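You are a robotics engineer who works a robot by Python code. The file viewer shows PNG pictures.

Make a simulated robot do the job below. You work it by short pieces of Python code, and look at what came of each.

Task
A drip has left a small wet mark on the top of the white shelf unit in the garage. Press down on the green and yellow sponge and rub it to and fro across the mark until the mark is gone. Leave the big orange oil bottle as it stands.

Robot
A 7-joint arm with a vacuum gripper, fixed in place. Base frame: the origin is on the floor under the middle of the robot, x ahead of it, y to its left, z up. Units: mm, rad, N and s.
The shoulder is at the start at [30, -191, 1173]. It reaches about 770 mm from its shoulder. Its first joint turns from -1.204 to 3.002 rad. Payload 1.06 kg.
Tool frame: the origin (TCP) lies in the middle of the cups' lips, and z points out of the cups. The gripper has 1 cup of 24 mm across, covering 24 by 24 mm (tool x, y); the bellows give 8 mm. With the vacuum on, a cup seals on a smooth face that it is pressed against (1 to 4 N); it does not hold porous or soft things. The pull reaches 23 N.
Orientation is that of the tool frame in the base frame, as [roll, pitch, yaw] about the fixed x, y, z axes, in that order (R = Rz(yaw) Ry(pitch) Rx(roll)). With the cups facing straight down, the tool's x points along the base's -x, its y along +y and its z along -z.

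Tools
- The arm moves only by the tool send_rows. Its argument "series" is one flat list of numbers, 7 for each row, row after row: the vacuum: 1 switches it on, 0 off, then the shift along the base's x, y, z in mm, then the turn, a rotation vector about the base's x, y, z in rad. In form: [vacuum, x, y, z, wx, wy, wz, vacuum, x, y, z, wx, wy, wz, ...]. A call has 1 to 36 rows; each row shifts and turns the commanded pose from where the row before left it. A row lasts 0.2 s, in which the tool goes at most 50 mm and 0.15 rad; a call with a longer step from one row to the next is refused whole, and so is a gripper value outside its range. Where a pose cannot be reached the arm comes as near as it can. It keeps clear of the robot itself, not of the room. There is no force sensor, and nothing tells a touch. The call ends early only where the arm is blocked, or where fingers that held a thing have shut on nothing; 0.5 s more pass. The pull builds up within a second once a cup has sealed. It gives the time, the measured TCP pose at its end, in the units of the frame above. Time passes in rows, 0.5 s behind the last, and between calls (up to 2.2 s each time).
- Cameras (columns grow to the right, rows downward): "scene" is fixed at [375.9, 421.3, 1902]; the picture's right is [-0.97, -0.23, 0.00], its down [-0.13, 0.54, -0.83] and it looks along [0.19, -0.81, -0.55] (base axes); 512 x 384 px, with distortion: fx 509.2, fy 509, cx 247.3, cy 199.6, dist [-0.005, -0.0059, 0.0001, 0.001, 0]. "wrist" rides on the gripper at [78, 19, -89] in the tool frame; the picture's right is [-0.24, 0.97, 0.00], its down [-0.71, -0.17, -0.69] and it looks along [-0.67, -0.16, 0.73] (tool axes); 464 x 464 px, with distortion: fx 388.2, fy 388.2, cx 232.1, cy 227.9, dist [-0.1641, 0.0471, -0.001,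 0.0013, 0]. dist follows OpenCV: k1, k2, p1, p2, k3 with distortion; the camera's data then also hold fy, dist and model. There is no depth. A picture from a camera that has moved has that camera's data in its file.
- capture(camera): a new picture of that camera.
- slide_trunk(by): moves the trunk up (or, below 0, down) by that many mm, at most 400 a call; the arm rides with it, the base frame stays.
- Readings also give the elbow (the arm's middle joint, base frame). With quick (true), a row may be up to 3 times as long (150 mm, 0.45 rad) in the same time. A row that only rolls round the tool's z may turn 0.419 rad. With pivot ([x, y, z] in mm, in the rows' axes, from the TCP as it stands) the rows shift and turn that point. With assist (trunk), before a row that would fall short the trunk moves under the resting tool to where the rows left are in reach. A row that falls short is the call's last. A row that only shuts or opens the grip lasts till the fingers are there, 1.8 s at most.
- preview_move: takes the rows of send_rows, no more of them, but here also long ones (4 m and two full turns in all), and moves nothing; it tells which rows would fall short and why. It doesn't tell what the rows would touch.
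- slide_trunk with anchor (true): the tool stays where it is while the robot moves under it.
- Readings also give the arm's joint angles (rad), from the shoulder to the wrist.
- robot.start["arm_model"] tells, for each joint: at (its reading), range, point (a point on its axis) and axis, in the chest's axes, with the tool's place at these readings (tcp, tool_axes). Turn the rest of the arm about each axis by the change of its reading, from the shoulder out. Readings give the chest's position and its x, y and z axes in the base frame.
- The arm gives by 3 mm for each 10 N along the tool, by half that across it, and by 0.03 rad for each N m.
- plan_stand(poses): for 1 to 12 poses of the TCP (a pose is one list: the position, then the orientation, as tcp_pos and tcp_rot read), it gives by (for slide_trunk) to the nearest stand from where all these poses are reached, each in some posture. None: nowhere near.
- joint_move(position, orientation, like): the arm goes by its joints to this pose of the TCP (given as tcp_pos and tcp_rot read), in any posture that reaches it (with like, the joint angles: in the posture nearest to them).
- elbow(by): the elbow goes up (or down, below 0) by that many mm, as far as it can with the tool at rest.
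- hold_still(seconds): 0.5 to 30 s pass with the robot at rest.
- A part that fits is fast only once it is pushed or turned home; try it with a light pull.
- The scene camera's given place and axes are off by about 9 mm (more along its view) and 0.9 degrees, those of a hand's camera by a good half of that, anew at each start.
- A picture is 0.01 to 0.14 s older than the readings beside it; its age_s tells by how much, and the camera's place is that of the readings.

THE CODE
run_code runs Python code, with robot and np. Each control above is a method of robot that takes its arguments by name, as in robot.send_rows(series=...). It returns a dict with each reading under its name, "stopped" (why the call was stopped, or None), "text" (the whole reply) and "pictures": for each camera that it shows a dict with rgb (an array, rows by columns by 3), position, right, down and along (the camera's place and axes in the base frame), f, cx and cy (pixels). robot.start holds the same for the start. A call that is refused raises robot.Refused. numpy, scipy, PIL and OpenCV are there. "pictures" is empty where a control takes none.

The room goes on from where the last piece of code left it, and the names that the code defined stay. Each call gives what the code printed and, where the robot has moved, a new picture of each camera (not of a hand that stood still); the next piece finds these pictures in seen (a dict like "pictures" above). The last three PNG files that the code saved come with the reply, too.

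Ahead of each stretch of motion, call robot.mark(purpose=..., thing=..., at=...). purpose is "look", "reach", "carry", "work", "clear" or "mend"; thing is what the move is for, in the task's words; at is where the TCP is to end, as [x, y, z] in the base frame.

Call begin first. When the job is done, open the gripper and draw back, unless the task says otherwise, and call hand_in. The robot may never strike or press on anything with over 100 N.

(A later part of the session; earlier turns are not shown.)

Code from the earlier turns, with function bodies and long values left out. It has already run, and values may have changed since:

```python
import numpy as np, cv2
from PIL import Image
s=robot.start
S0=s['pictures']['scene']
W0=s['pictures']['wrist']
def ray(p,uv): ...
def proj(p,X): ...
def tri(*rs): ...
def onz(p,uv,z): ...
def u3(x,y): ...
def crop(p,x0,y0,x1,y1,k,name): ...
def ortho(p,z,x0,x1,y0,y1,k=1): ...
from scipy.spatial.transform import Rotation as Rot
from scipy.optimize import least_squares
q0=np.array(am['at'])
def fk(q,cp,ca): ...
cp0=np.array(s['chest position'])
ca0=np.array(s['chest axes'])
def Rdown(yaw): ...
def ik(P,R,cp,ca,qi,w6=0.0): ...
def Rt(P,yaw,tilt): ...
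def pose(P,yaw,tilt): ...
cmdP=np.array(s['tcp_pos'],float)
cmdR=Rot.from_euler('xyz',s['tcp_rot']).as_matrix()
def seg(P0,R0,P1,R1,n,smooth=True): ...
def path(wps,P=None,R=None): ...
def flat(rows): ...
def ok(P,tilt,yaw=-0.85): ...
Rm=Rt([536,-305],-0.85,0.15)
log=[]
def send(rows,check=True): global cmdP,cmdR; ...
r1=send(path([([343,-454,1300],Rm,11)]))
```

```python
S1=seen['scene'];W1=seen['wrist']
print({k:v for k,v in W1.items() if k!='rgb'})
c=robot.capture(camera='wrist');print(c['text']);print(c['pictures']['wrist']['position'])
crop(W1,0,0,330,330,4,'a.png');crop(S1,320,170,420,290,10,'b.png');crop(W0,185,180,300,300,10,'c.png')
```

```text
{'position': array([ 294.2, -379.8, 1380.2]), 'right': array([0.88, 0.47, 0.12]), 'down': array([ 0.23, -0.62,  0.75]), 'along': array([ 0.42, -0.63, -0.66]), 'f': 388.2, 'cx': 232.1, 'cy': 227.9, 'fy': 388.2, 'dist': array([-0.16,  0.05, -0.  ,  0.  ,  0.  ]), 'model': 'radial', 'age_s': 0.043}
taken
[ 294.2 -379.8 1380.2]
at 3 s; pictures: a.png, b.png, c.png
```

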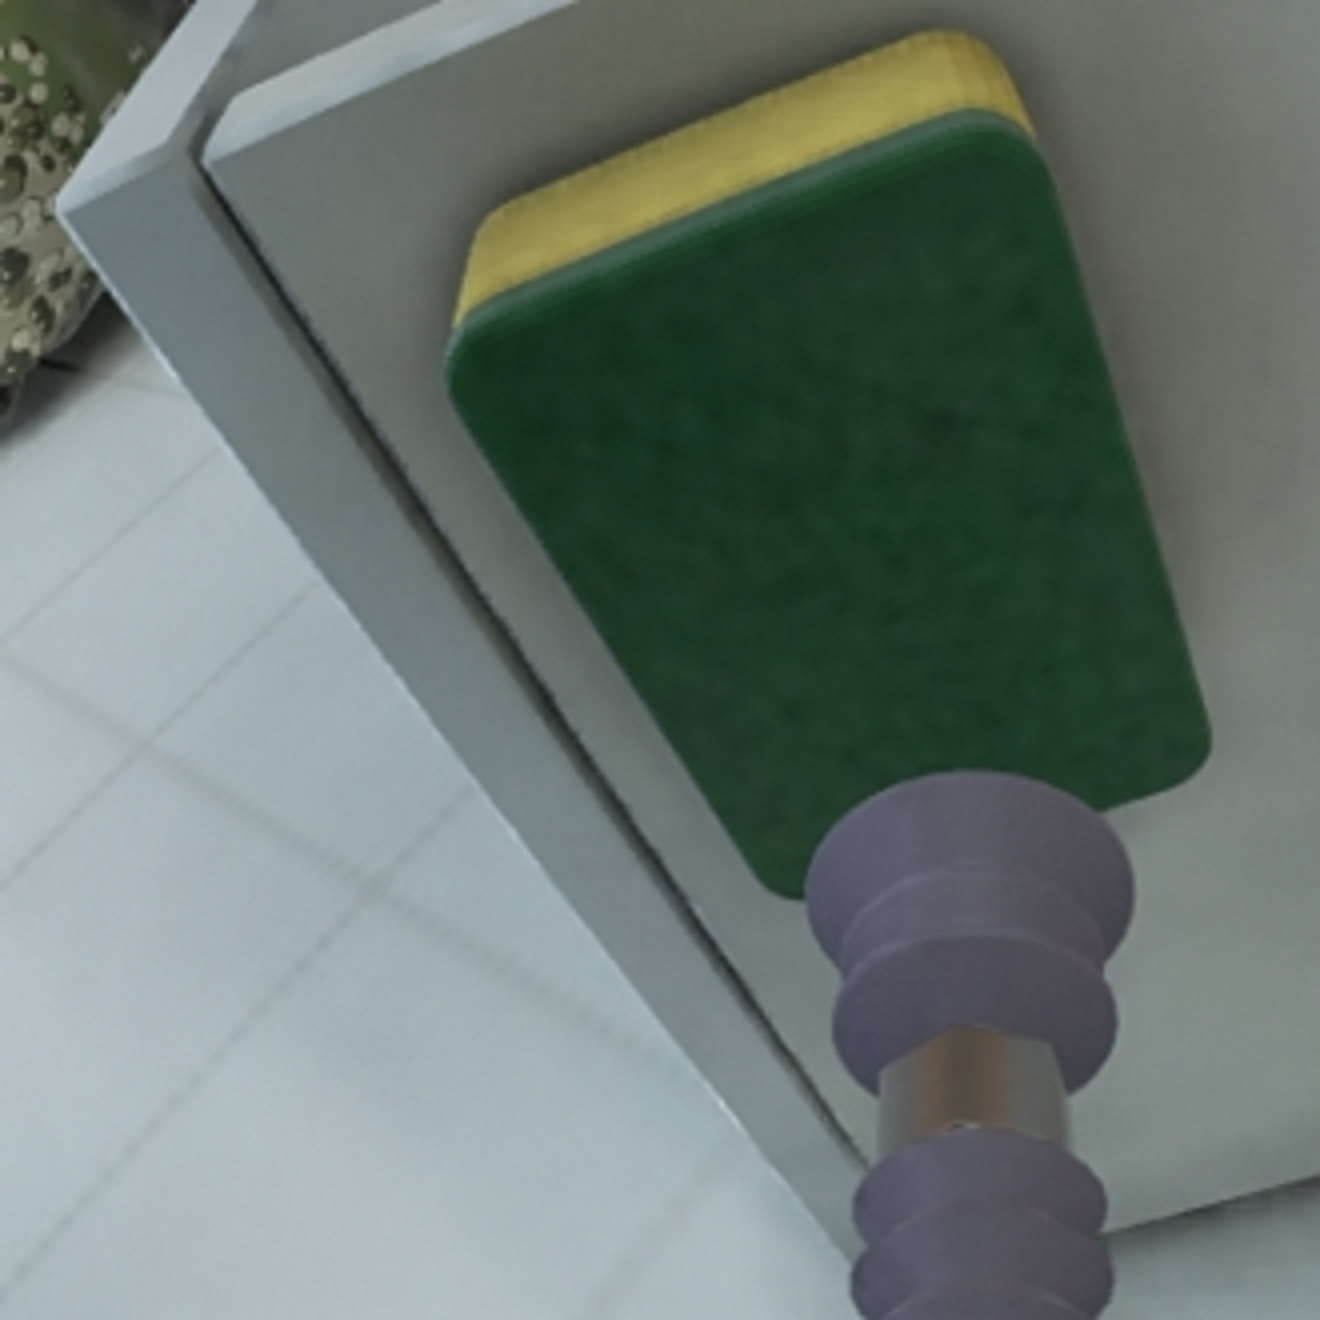

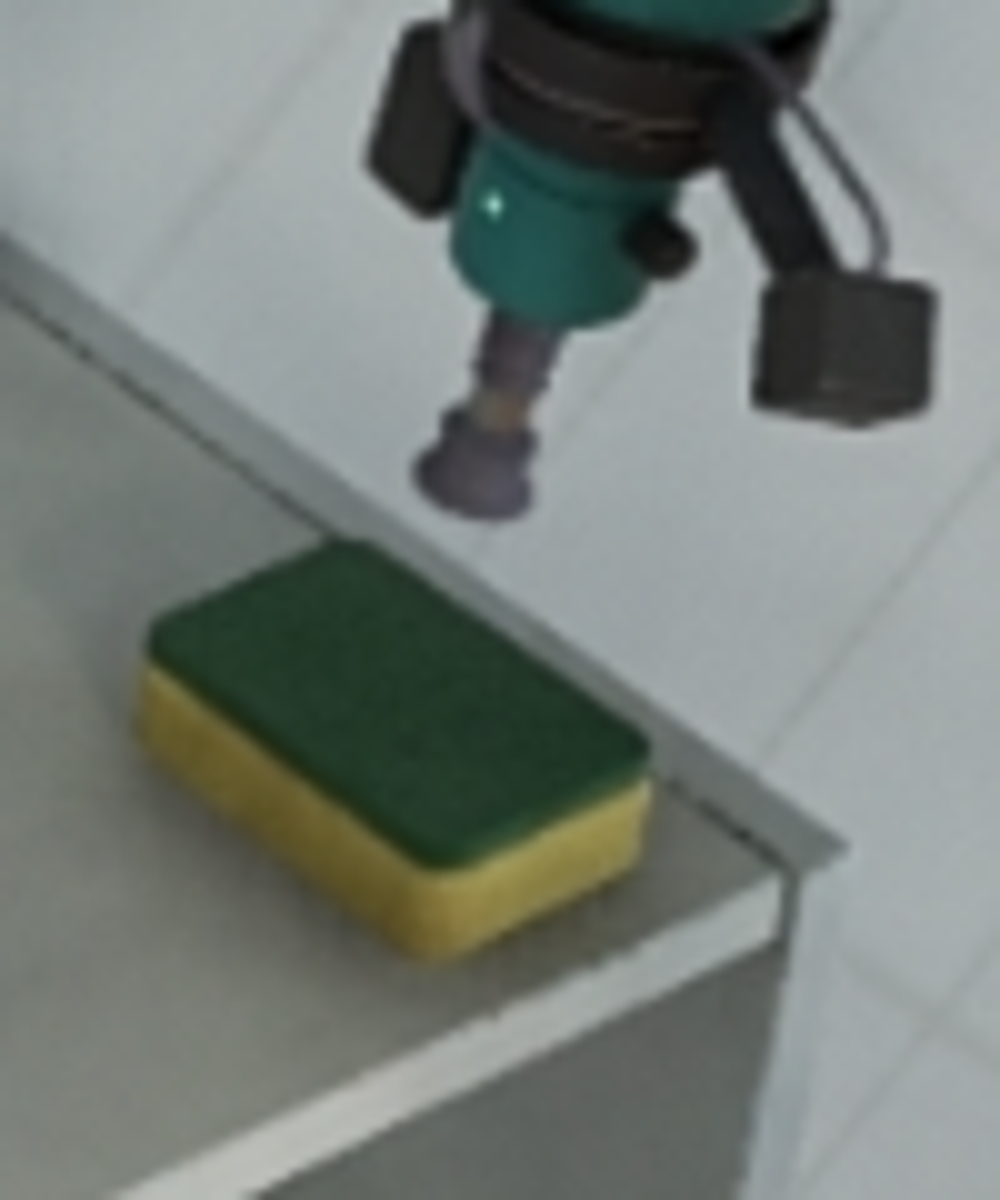

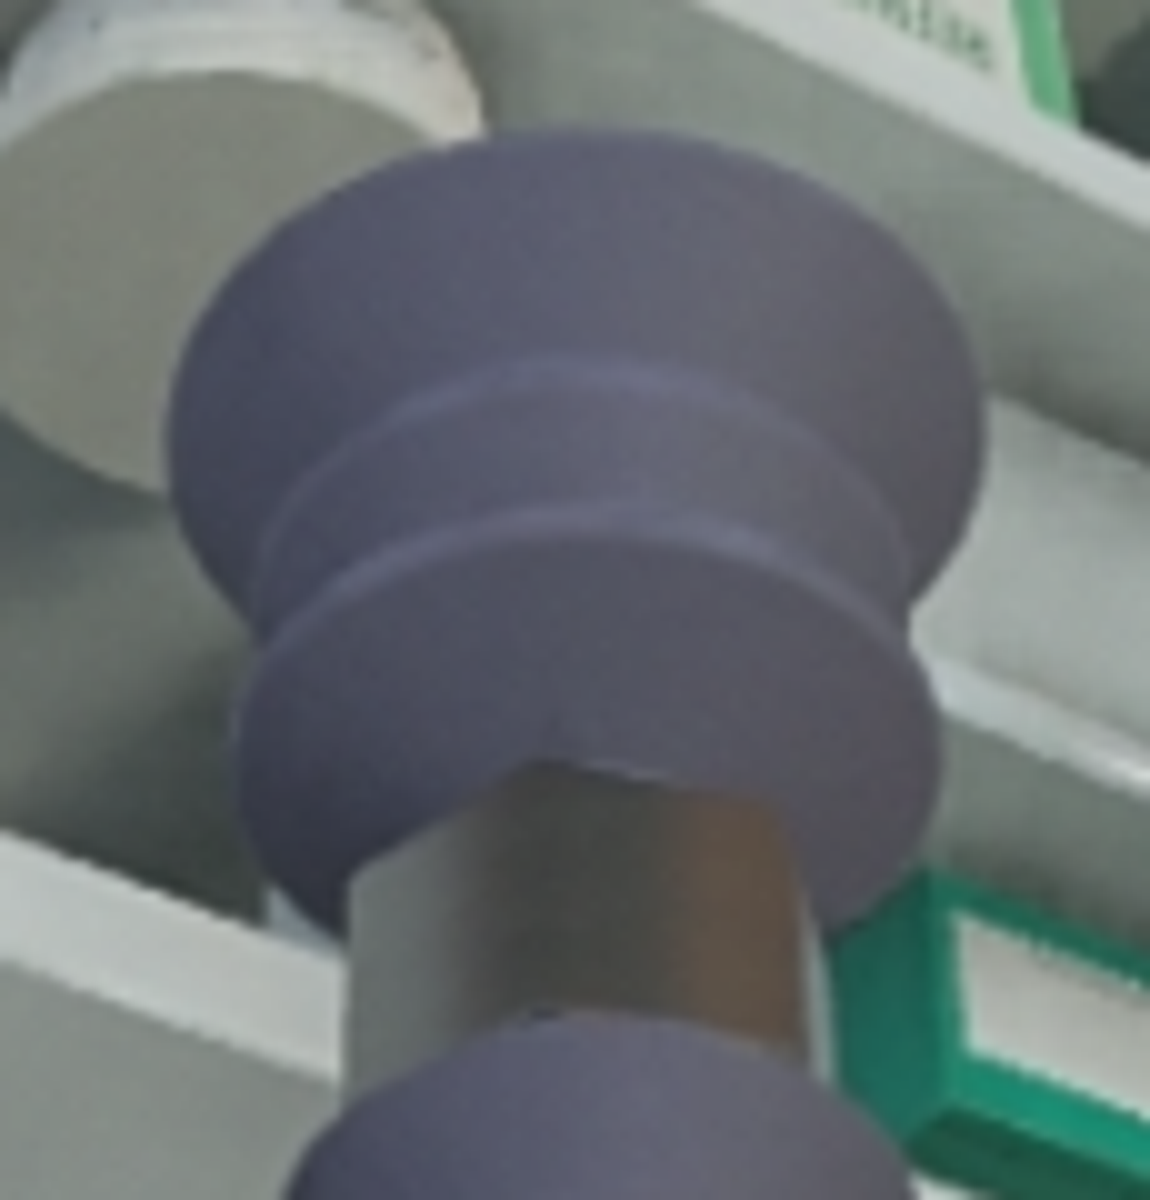

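```python
def cu(x0,y0,k): return lambda x,y:(x0+(x+.5)/k-.5,y0+(y+.5)/k-.5)
sb=cu(320,170,10);sa=cu(300,180,10);sc=cu(420,200,10);w1=cu(0,0,4);w0b=cu(0,180,8);wc=cu(185,180,10)
def corr(p,d):
    R=np.array([p['right'],p['down'],p['along']]).T
    U,_,Vt=np.linalg.svd(R);R=U@Vt
    R2=R@Rot.from_rotvec(d[3:]).as_matrix()
    q=dict(p);q['position']=p['position']+R@d[:3];q['right'],q['down'],q['along']=R2.T
    return q
names=['fx','fy','z0','th','dep','sx','sy','sth','L','W','H','Hy','side','over','rc']
x0=np.r_[np.zeros(12),256,-455,1213,0.795,283,343,-454,0.83,92,65,32,25,16,2,12]
free=[((760,852),(580,985),True,1.5),((445,1108),(1135,1060),True,2),((1028,976),(257,450),False,0.8),((1146,1020),(160,245),False,1.5)]
def model(x):
    m=dict(zip(names,x[12:27]))
    u=np.array([np.cos(m['th']),np.sin(m['th']),0]);v=np.array([u[1],-u[0],0]);F=np.array([m['fx'],m['fy'],m['z0']])
    a=np.array([np.cos(m['sth']),np.sin(m['sth']),0]);b=np.array([a[1],-a[0],0]);C=np.array([m['sx'],m['sy'],m['z0']]);Z=np.array([0,0,1.])
    L={'front':(F,u),'back':(F+v*m['dep'],u),'right':(F,v),'outer':(F-u*m['side'],v)}
    for n,h in (('b',0),('y',m['Hy']),('t',m['H'])):
        L['sf'+n]=(C-b*m['L']/2+Z*h,a);L['sb'+n]=(C+b*m['L']/2+Z*h,a);L['sl'+n]=(C+a*m['W']/2+Z*h,b);L['sr'+n]=(C-a*m['W']/2+Z*h,b)
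    Pt={'FR':F,'OF':F-u*m['side']-v*m['over'],'BR':F+v*m['dep']}
    return m,L,Pt
obsL=[('S','front',[sb(120,1195),sb(450,1035),u3(420,1146)]),('S','back',[u3(0,942),u3(600,722)]),
('S','sbt',[sb(170,620),sb(320,545)]),('S','srt',[sb(385,550),sb(635,722)]),('S','slb',[sb(160,765),sb(400,950)]),('S','sfb',[sb(460,955),sb(625,868)]),('S','sly',[sb(170,682),sb(400,855)]),('S','sfy',[sb(470,865),sb(630,788)]),
('W1','front',[w1(578,0)]),('W1','back',[w1(1110,1235),w1(1320,1178),(463,256)]),('W1','outer',[w1(722,1105),w1(850,1262)]),
('W1','srt',[w1(480,443),w1(760,878)]),('W1','slt',[w1(1060,220),w1(1207,720)]),('W1','sbt',[w1(1105,810),w1(1180,785)]),('W1','sfy',[w1(500,290),w1(930,118)]),('W1','sfb',[w1(520,198),w1(900,40)]),
('W0','front',[w0b(0,200),w0b(800,510),u3(1370,1108)]),('W0','back',[u3(0,1018),u3(470,1155)]),('W0','sfb',[w0b(0,298),w0b(270,402)]),('W0','sfy',[w0b(0,460),w0b(215,540)]),('W0','sbt',[w0b(0,935),w0b(110,970)]),('W0','slb',[w0b(318,500),w0b(240,810)]),('W0','sly',[w0b(255,630),w0b(190,900)])]
obsP=[('S','FR',sb(785,872)),('S','OF',sb(850,848)),('S','BR',sa(145,150)),('W1','FR',w1(203,165)),('W1','OF',w1(57,207))]
obsC=[('S',s,[sc(340,868),sc(526,900),sc(460,946),sc(380,920)]),('S',r1,[sb(413,475),sb(534,495),sb(488,521),sb(440,507)]),('W0',s,[wc(*p) for p in [(166,440),(988,425),(590,127),(300,225),(850,205),(215,585),(945,565)]])]
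def res(x,verbose=False):
    m,L,Pt=model(x)
    cams={'S':corr(S0,x[:6]),'W0':corr(corr(W0,x[6:12]),x[27:33]),'W1':corr(W1,x[6:12])}
    out=[]
    for c,l,pts in obsL:
        p=cams[c];P,d=L[l];n=np.cross(P-p['position'],d);n/=np.linalg.norm(n)
        e=[p['f']*ray(p,uv)[1]@n for uv in pts];out+=[k/(0.5 if c=='S' else 1.0) for k in e]
        if verbose:print(c,l,np.array(e))
    for c,l,uv in obsP:
        e=proj(cams[c],Pt[l])[0]-uv;out+=list(e/(0.7 if c=='S' else 1.5))
        if verbose:print(c,l,e)
    for c,r,pts in obsC:
        p=cams[c];T=np.array(r['tcp_pos']);z=Rot.from_euler('xyz',r['tcp_rot']).as_matrix()[:,2];e=[]
        for uv in pts:
            o,d=ray(p,uv);X=o+d*((T-o)@z)/(d@z);e.append(np.linalg.norm(X-T)-m['rc'])
        out+=[k/(1.2 if c=='S' else 0.3) for k in e]
        if verbose:print(c,'cup',np.array(e))
    for a,b,on,sg in free:
        X,e=tri(ray(cams['S'],u3(*a)),ray(cams['W0'],u3(*b)))
        o1,d1=ray(cams['S'],u3(*a));o2,d2=ray(cams['W0'],u3(*b));n=np.cross(d1,d2);n/=np.linalg.norm(n)
        out.append((o1-o2)@n/(2.5*sg))
        if verbose:print('free',X,e)
    out+=list(x[:3]/[6,6,9])+list(x[3:6]/0.011)+list(x[6:9]/3.5)+list(x[9:12]/0.007)+[(m['rc']-12)/0.2]+list(x[27:30]/0.7)+list(x[30:33]/0.002)
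    return np.array(out)
x0=np.r_[x0,np.zeros(6)]
sol=least_squares(res,x0,x_scale='jac',loss='soft_l1');xs=sol.x;res(xs,True)
sd=np.sqrt(np.diag(np.linalg.inv(sol.jac.T@sol.jac)))
print(xs[:3],xs[3:6]*57.3,xs[6:9],xs[9:12]*57.3)
for n,v,e in zip(names,xs[12:],sd[12:]):print(n,round(v,2),round(e,2))
Sc=corr(S0,xs[:6]);z0=xs[14]
for n,a in [('bot1',(445,1108)),('bot2',(577,915)),('mark',(760,852)),('m l',(723,848)),('m r',(796,856)),('m t',(745,828)),('m b',(770,879))]:
    print(n,onz(Sc,u3(*a),z0))
```

```text
S front [-0.16 -0.18  0.21]
S back [ 0.07 -1.52]
S sbt [-0.65  0.08]
S srt [-0.12  0.22]
S slb [0.04 0.24]
S sfb [0.02 0.36]
S sly [-0.21 -0.02]
S sfy [0.34 0.18]
W1 front [0.48]
W1 back [-0.05 -0.14  0.3 ]
W1 outer [0.78 0.  ]
W1 srt [-0.12  0.08]
W1 slt [0.12 0.15]
W1 sbt [0.35 0.1 ]
W1 sfy [-0.54  0.13]
W1 sfb [-0.1  -0.18]
W0 front [ 0.05 -0.34 -0.54]
W0 back [-0.16 -0.09]
W0 sfb [-0.06  0.21]
W0 sfy [-0.01  0.11]
W0 sbt [-0.06 -0.26]
W0 slb [-0.17 -0.21]
W0 sly [-0.27 -0.11]
S FR [-0.15 -0.11]
S OF [0.51 0.  ]
S BR [0.86 0.92]
W1 FR [0.24 0.13]
W1 OF [-0.25  0.57]
S cup [0.32 0.41 0.63 0.33]
S cup [-0.26  0.49 -0.34 -0.2 ]
W0 cup [ 0.05  0.03  0.22 -0.24  0.05  0.12  0.02]
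free [ 549.58 -322.78 1194.26] [np.float64(0.5209363514492527), np.float64(0.5209363514492843)]
free [ 672.58  -79.8  1200.05] [np.float64(0.9875821503582056), np.float64(0.9875821503582596)]
free [ 363.73 -444.97  992.96] [np.float64(0.5265168298602109), np.float64(0.5265168298602209)]
free [ 268.13 -465.59  945.02] [np.float64(1.0869917393587485), np.float64(1.0869917393586026)]
[-0.73 -3.7   9.38] [-0.23 -0.46  0.22] [-2.95 -2.13  3.69] [ 0.17 -0.33  0.14]
fx 268.6 1.05
fy -468.17 1.69
z0 1199.33 1.71
th 0.8 0.01
dep 280.96 2.56
sx 352.54 1.03
sy -472.85 2.02
sth 0.82 0.01
L 92.27 2.29
W 63.34 1.17
H 31.47 1.91
Hy 23.78 0.77
side 18.35 0.96
over 2.8 0.77
rc 12.21 0.19
bot1 [ 672.2   -79.22 1199.33]
bot2 [ 648.32 -235.85 1199.33]
mark [ 548.57 -318.22 1199.33]
m l [ 573.4  -316.39 1199.33]
m r [ 524.56 -319.89 1199.33]
m t [ 563.71 -338.77 1199.33]
m b [ 536.55 -295.02 1199.33]
at 3 s; pictures: none, as the robot has not moved
```

```python
def bez(pts,n,R1=None):
    pts=[cmdP.copy()]+[np.array(p,float) for p in pts]
    from math import comb
    t=np.linspace(0,1,n+1);u=(1-np.cos(np.pi*t))/2;k=len(pts)-1
    P=sum(comb(k,i)*np.outer(u**i*(1-u)**(k-i),pts[i]) for i in range(k+1))
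    w=np.zeros(3) if R1 is None else Rot.from_matrix(R1@cmdR.T).as_rotvec()
    return [[0]+list(d)+list(w*du) for d,du in zip(np.diff(P,axis=0),np.diff(u))]
rows=bez([[352,-473,1265],[352,-473,1245],[352,-473,1226]],8)
for A,B in (([540,-275,1222],[548,-362,1222]),([545,-275,1222],[553,-362,1222])):
    print(robot.preview_move(series=flat(rows+path([(B,Rm,8),(A,Rm,4),(B,Rm,4),(A,Rm,4)],P=np.array([352,-473,1226.]),R=Rm)))['text'])
robot.mark(purpose='reach',thing='green and yellow sponge',at=[352,-473,1226])
r2=send(rows)
W2=robot.capture(camera='wrist')['pictures']['wrist'];S2=robot.capture(camera='scene')['pictures']['scene']
crop(W2,100,50,400,380,4,'a.png');crop(S2,320,170,420,290,10,'b.png');crop(W2,185,180,300,300,10,'c.png')
```

```text
every row is in reach
would fall short: row 16 (row 16: joint 2 at its end (1 is at the shoulder); short by 5.0 mm and 0.0 rad; another posture of the arm reaches the last pose; with assist the robot looks for a place from which the rows are in reach)
clock: 4.7
tcp_pos: [354.0, -471.2, 1226.0]
tcp_rot: [3.05, 0.121, 2.287]
joint angles: [0.253, 2.044, 0.211, 1.292, -1.157, 1.714, -2.456]
elbow: [60.7, -458.3, 1315.4]
joints allow a turn about the tool's z of: [5.76, -0.524]
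trunk travel left (down, up): [-458.0, 34.0]
chest position: [11.7, -0.3, 1179.3]
chest axes: [[0.9635, 0.0, -0.2679], [0.0, 1.0, -0.0001], [0.2679, 0.0001, 0.9635]]
cmd [ 352. -473. 1226.] diff [2.  1.8 0. ] rotdiff [ 1.87 -2.06  1.13]
at 5 s; pictures: scene, wrist, a.png, b.png, c.png
```

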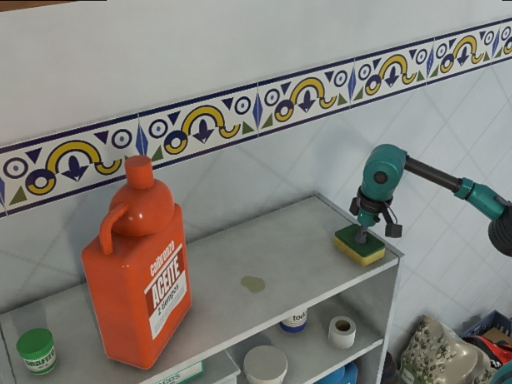

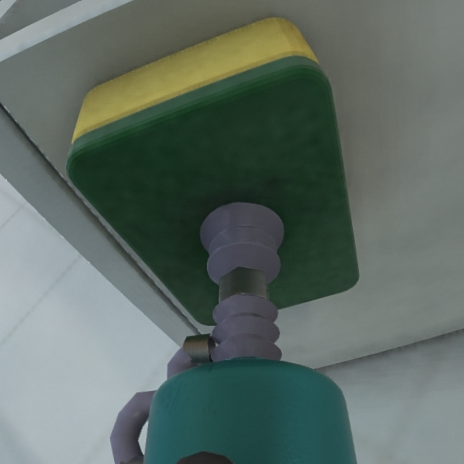

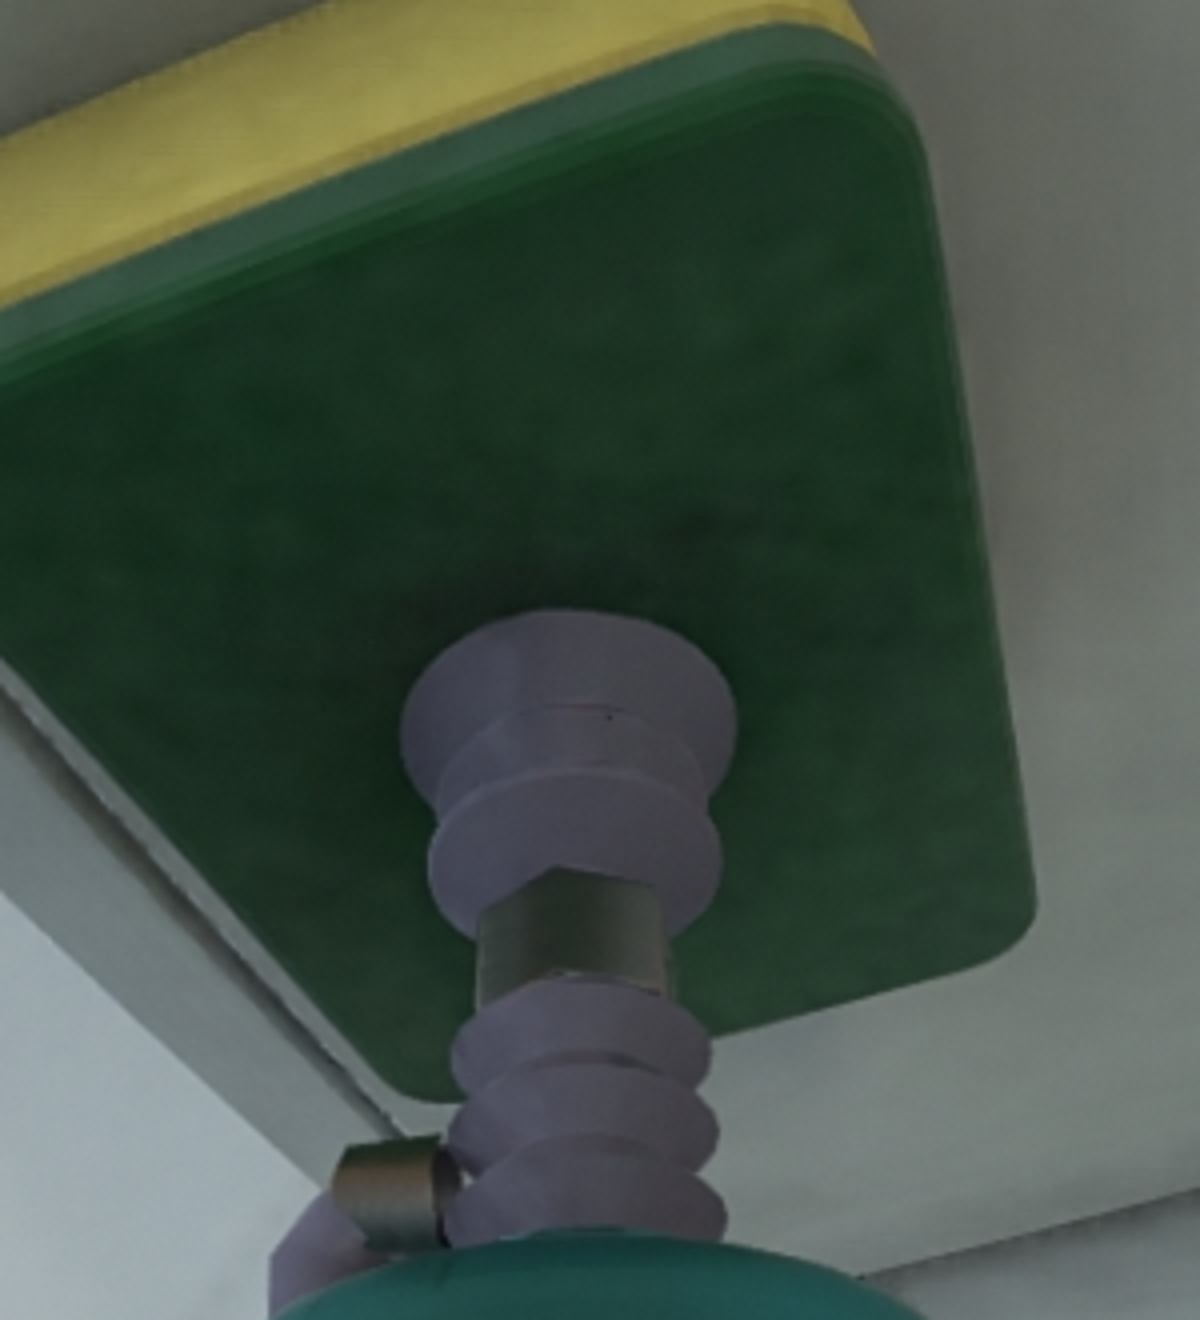

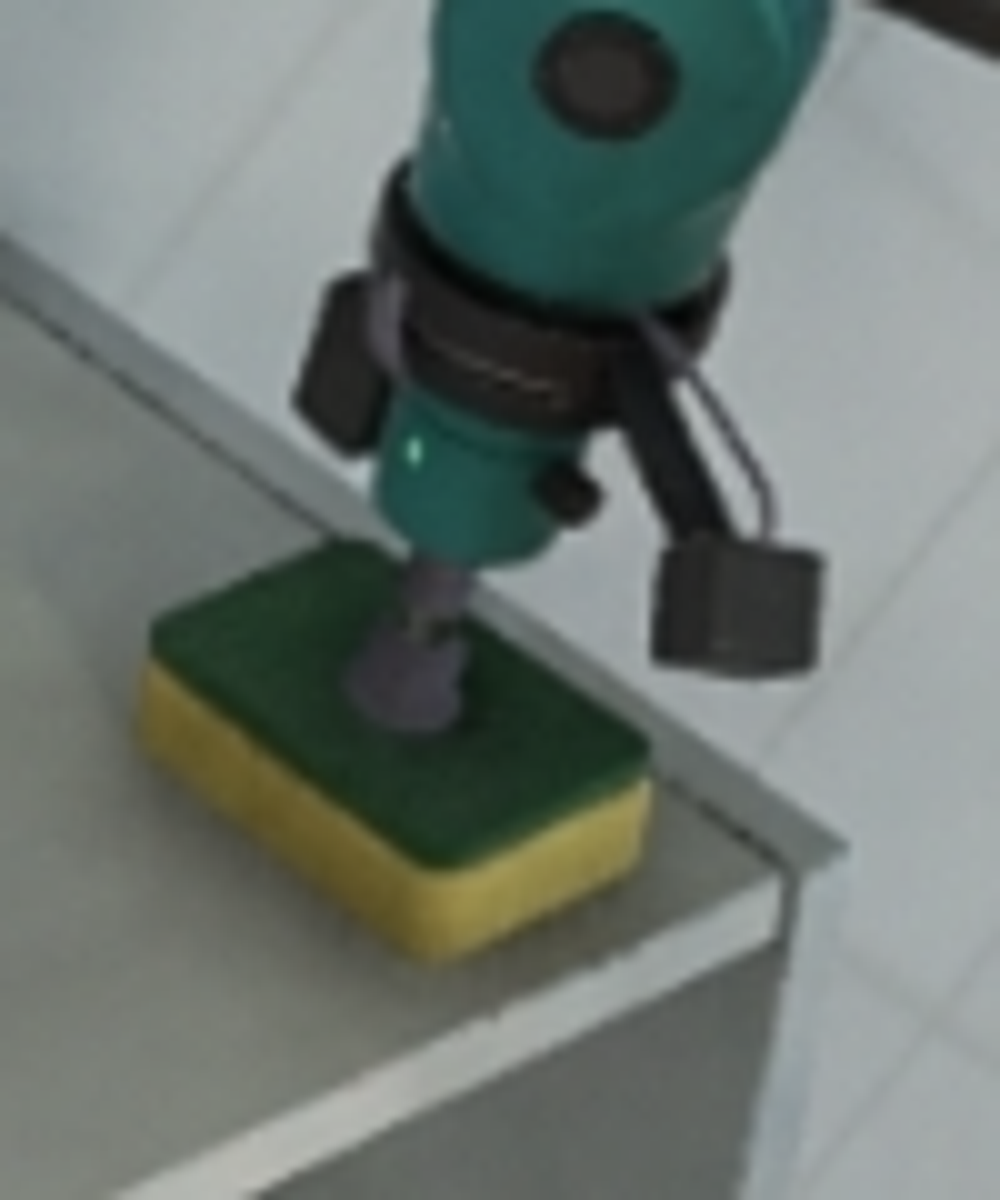

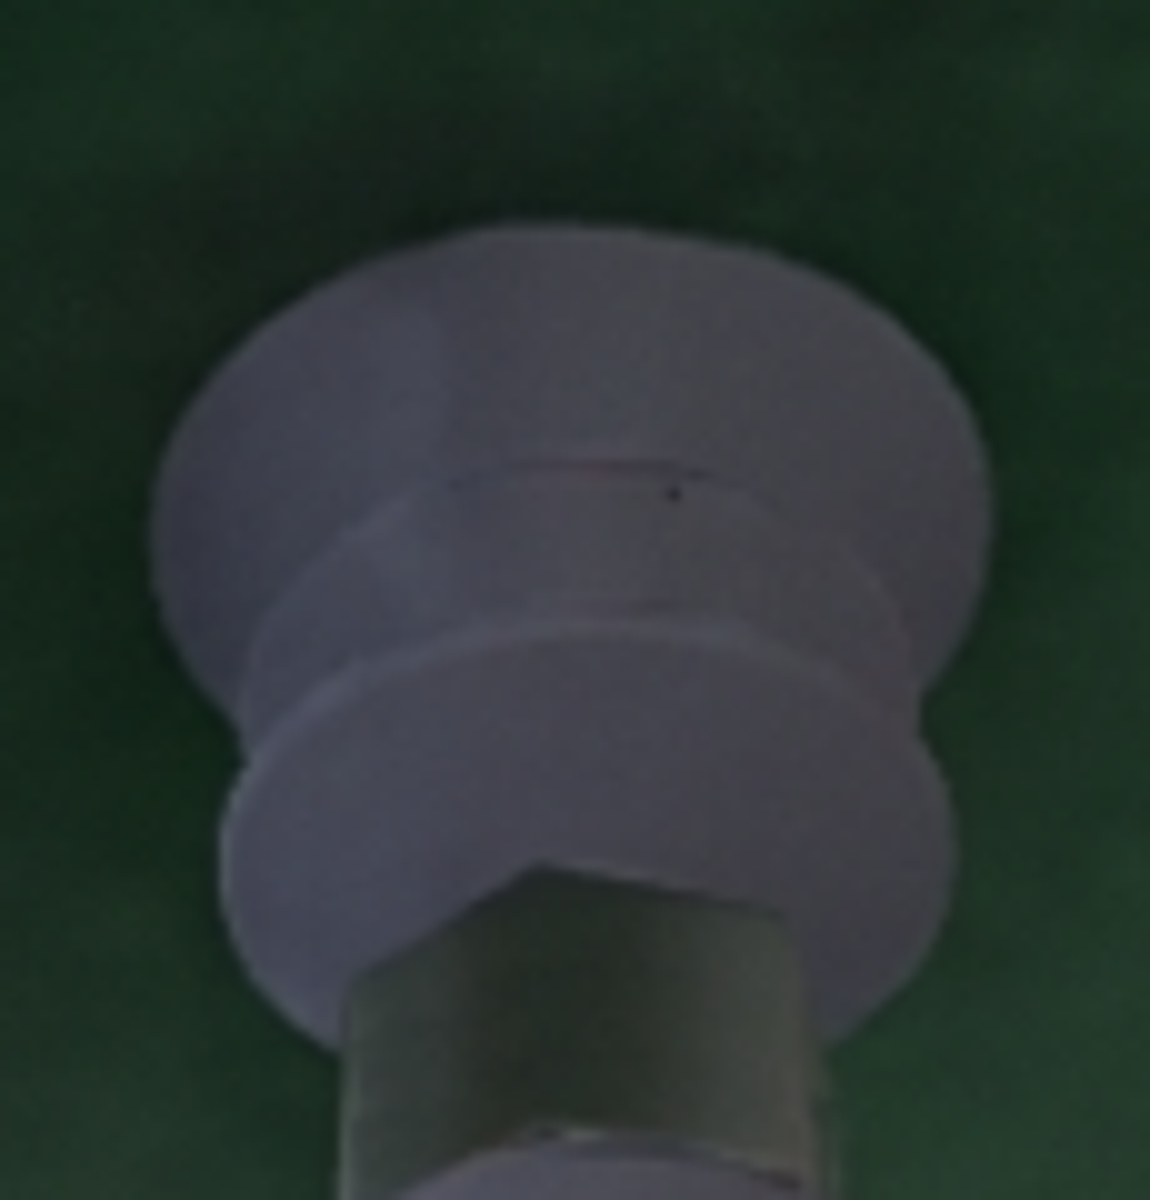

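```python
B=np.array([545,-362,1222.]);d=B-cmdP;d[2]=0;d/=np.linalg.norm(d)
P1=np.array([352,-473,1222.])+22*d
robot.mark(purpose='carry',thing='green and yellow sponge',at=list(B))
r3=send(bez([[352,-473,1222],np.array([352,-473,1222.])+8*d,P1],5))
W3=robot.capture(camera='wrist')['pictures']['wrist']
Image.fromarray(np.hstack([W2['rgb'],W3['rgb']])).resize((1856,928),Image.BICUBIC).save('a.png');crop(W3,185,180,300,300,10,'c.png')
```

```text
clock: 6.1
tcp_pos: [370.6, -460.2, 1222.7]
tcp_rot: [3.05, 0.121, 2.287]
joint angles: [0.162, 2.084, 0.246, 1.274, -1.114, 1.665, -2.44]
elbow: [75.4, -450.9, 1325.7]
joints allow a turn about the tool's z of: [5.76, -0.524]
trunk travel left (down, up): [-458.0, 34.0]
chest position: [11.3, -0.4, 1179.3]
chest axes: [[0.9635, 0.0, -0.2675], [0.0, 1.0, 0.0], [0.2675, 0.0, 0.9635]]
cmd [ 371.07 -462.03 1222.  ] diff [-0.47  1.83  0.7 ] rotdiff [ 1.87 -2.06  1.13]
at 6 s; pictures: scene, wrist, a.png, c.png
```

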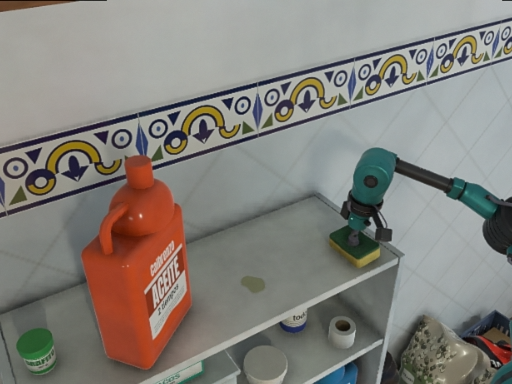

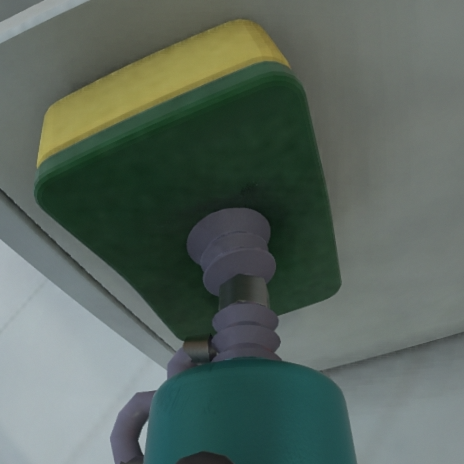

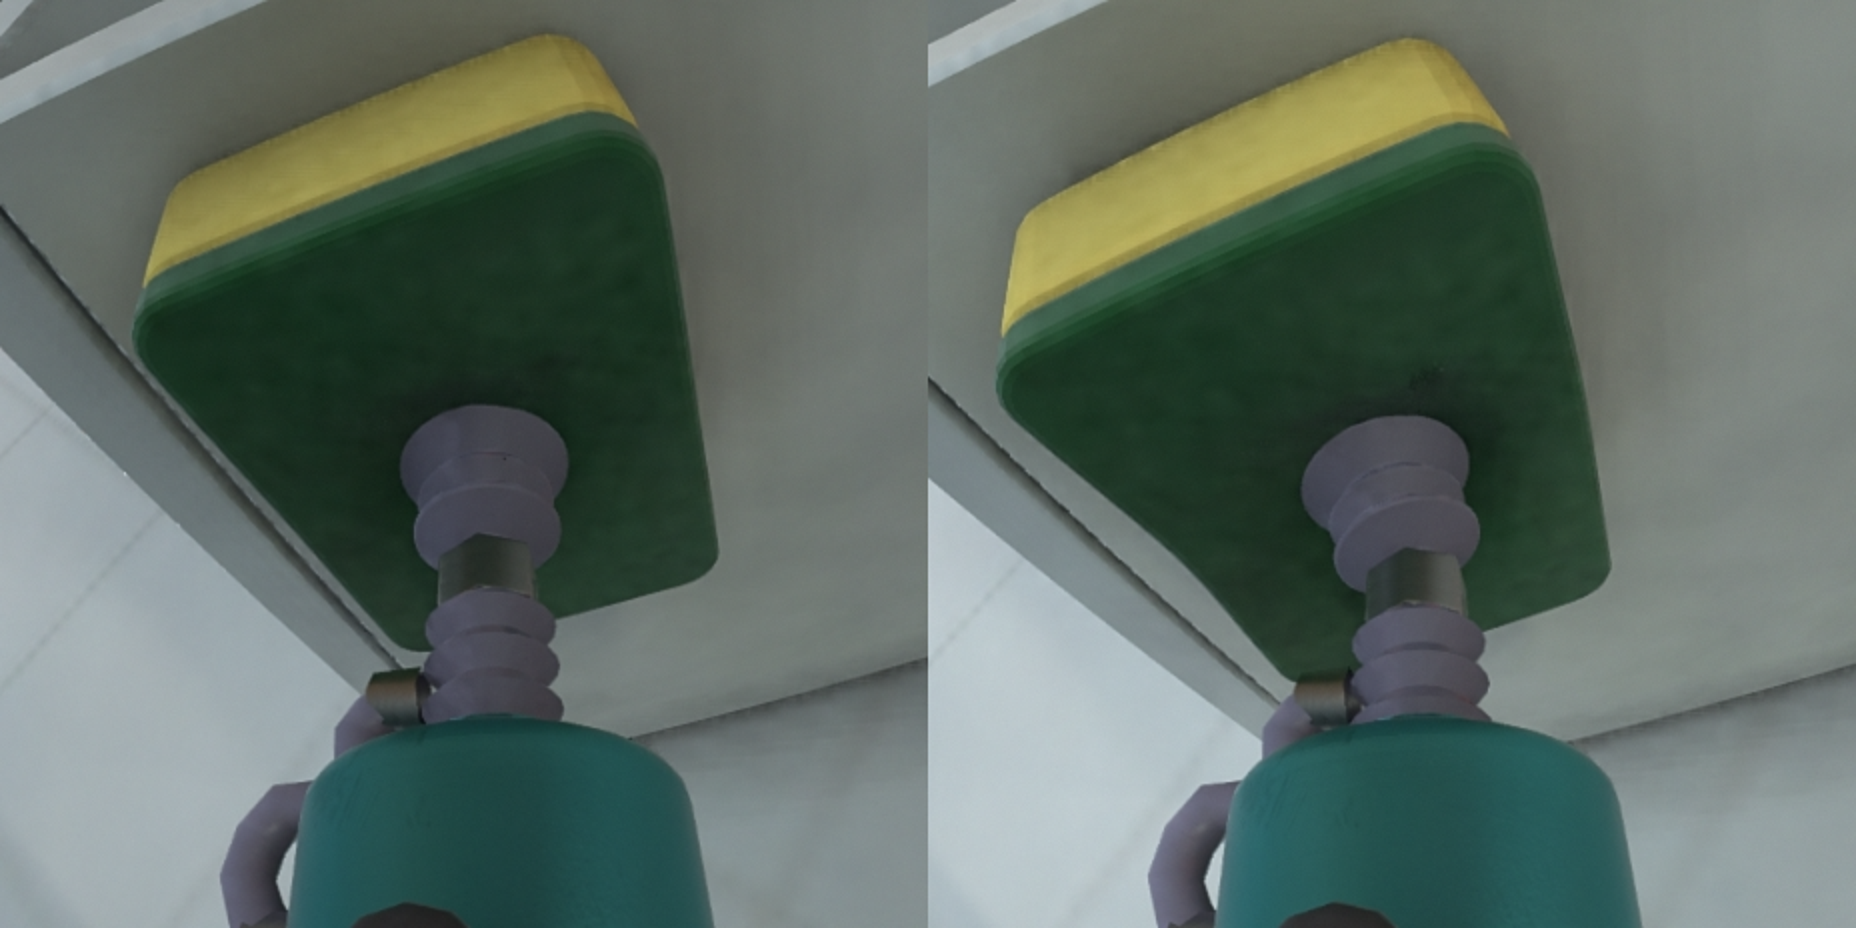

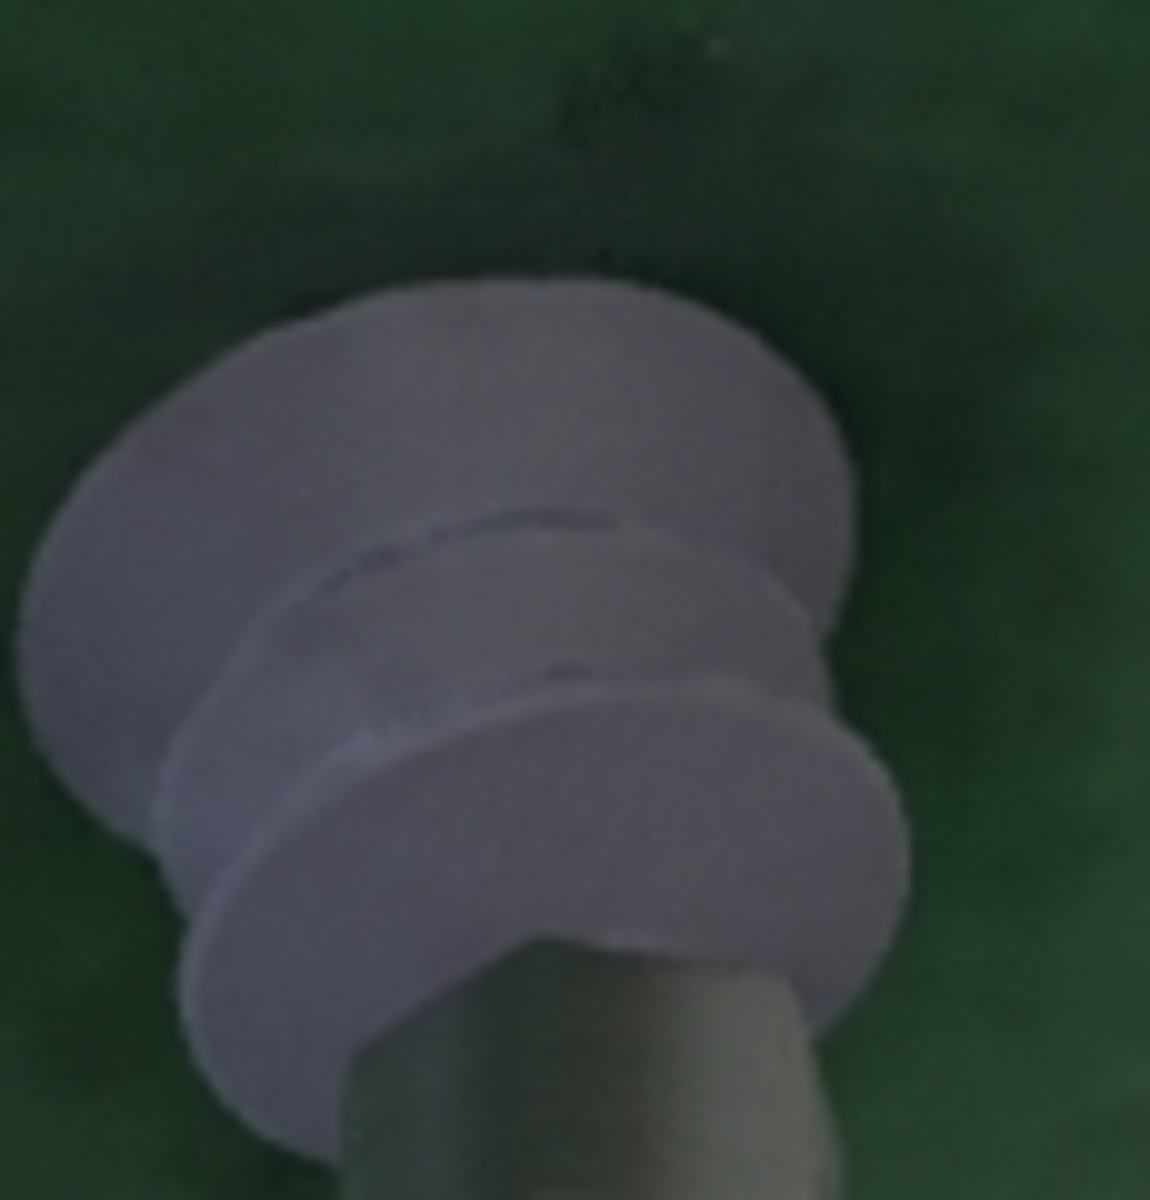

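```python
def topview(W,T,z=1230.5,h=80,k=4):
    p=corr(W,xs[6:12]) if W['rgb'].shape[1]==464 else corr(W,xs[:6])
    im=ortho(p,z,T[0]-h,T[0]+h,T[1]-h,T[1]+h,k)[:2*h*k,:2*h*k]
    im=np.clip(im.astype(float)*1.7,0,255).astype(np.uint8)
    for i in range(0,2*h*k,10*k):
        for j in range(0,2*h*k,10*k): cv2.circle(im,(i,j),1,(255,255,255),-1)
    cv2.circle(im,(h*k,h*k),4,(255,0,0),-1);return im
Image.fromarray(np.hstack([topview(W2,r2['tcp_pos']),topview(W3,r3['tcp_pos'])])).save('a.png')
Image.fromarray(np.hstack([topview(W2,r2['tcp_pos'],1199.5),topview(W3,r3['tcp_pos'],1199.5)])).save('c.png')
crop(seen['scene'],320,170,420,290,10,'b.png')
```

```text
at 6 s; pictures: a.png, c.png, b.png
```

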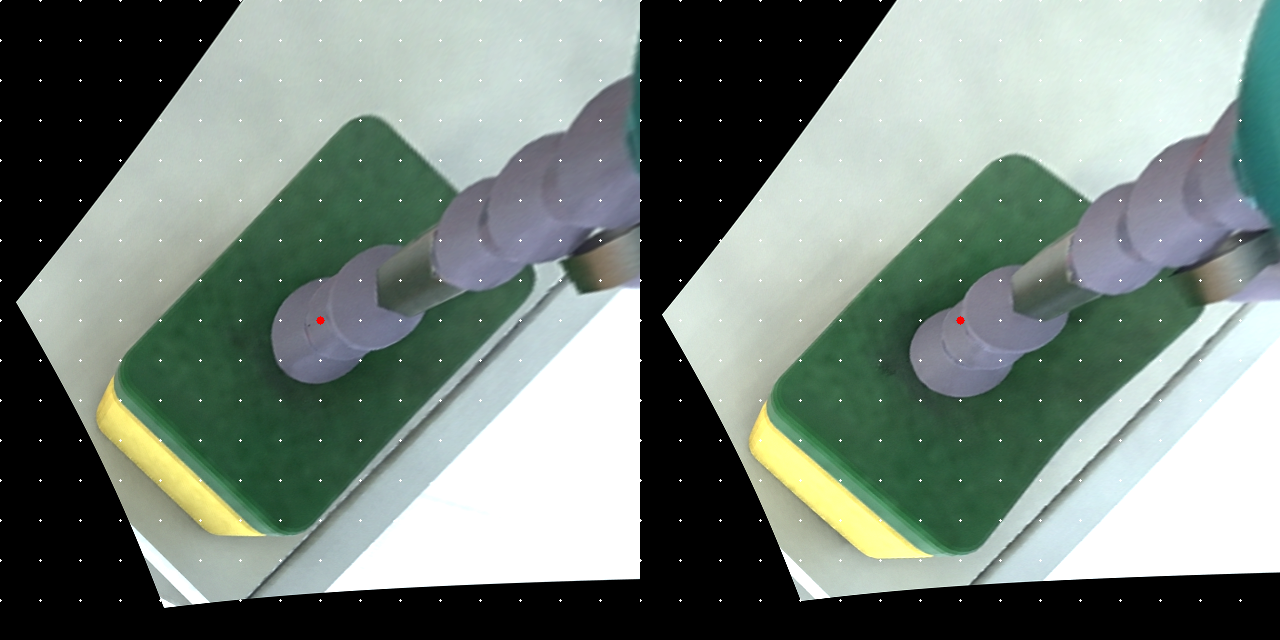

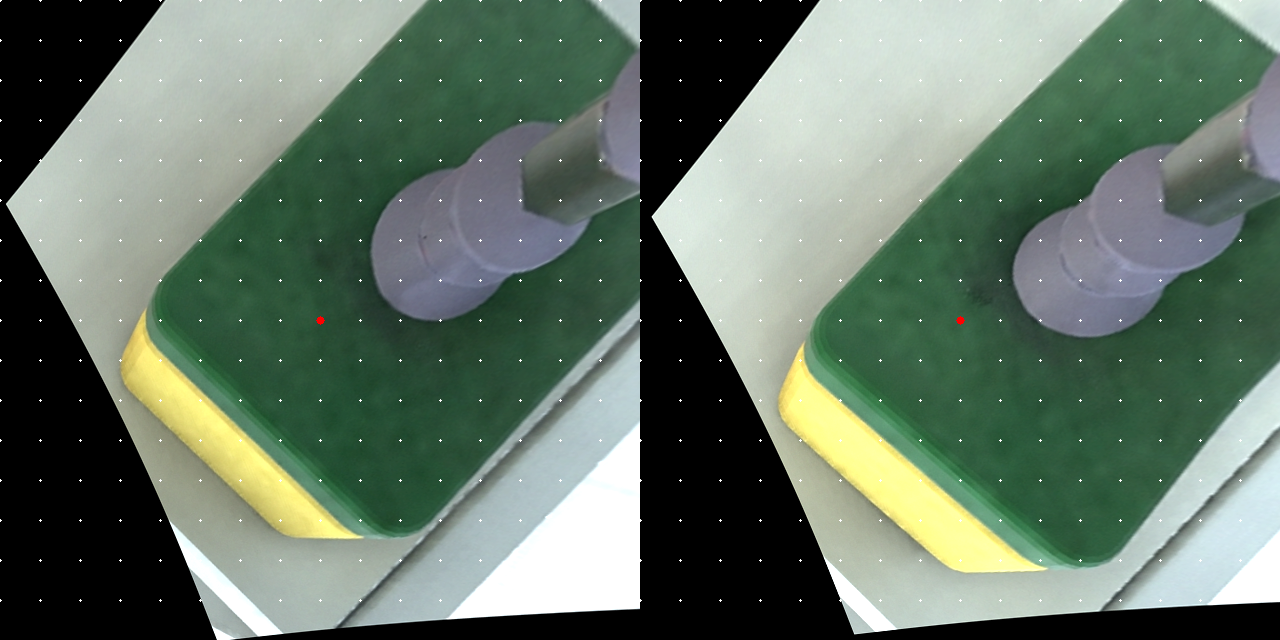

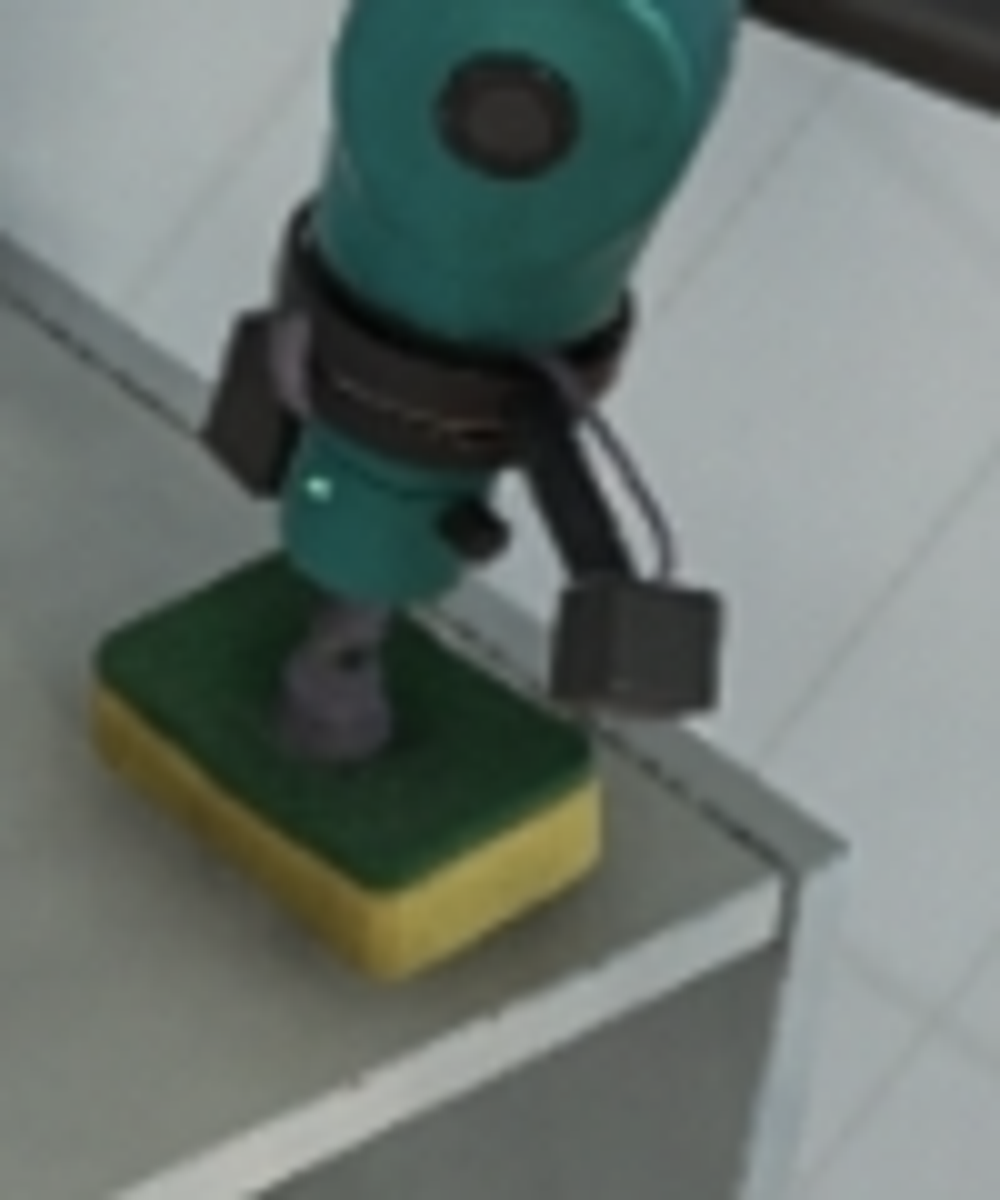

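```python
r4=send(path([(cmdP+45*d,Rm,5)]))
W4=robot.capture(camera='wrist')['pictures']['wrist'];S4=robot.capture(camera='scene')['pictures']['scene']
Image.fromarray(np.hstack([topview(W3,r3['tcp_pos']),topview(W4,r4['tcp_pos'])])).save('a.png')
crop(S4,300,180,400,300,10,'b.png')
```

```text
clock: 7.5
tcp_pos: [410.6, -438.9, 1223.2]
tcp_rot: [3.05, 0.121, 2.287]
joint angles: [-0.026, 2.194, 0.318, 1.187, -1.012, 1.597, -2.431]
elbow: [110.0, -431.7, 1341.0]
joints allow a turn about the tool's z of: [5.585, -0.524]
trunk travel left (down, up): [-458.0, 34.0]
chest position: [11.3, -0.3, 1179.3]
chest axes: [[0.9635, 0.0, -0.2676], [0.0, 1.0, -0.0001], [0.2676, 0.0001, 0.9635]]
cmd [ 410.08 -439.6  1222.  ] diff [0.52 0.7  1.2 ] rotdiff [ 1.87 -2.06  1.13]
at 8 s; pictures: scene, wrist, a.png, b.png
```

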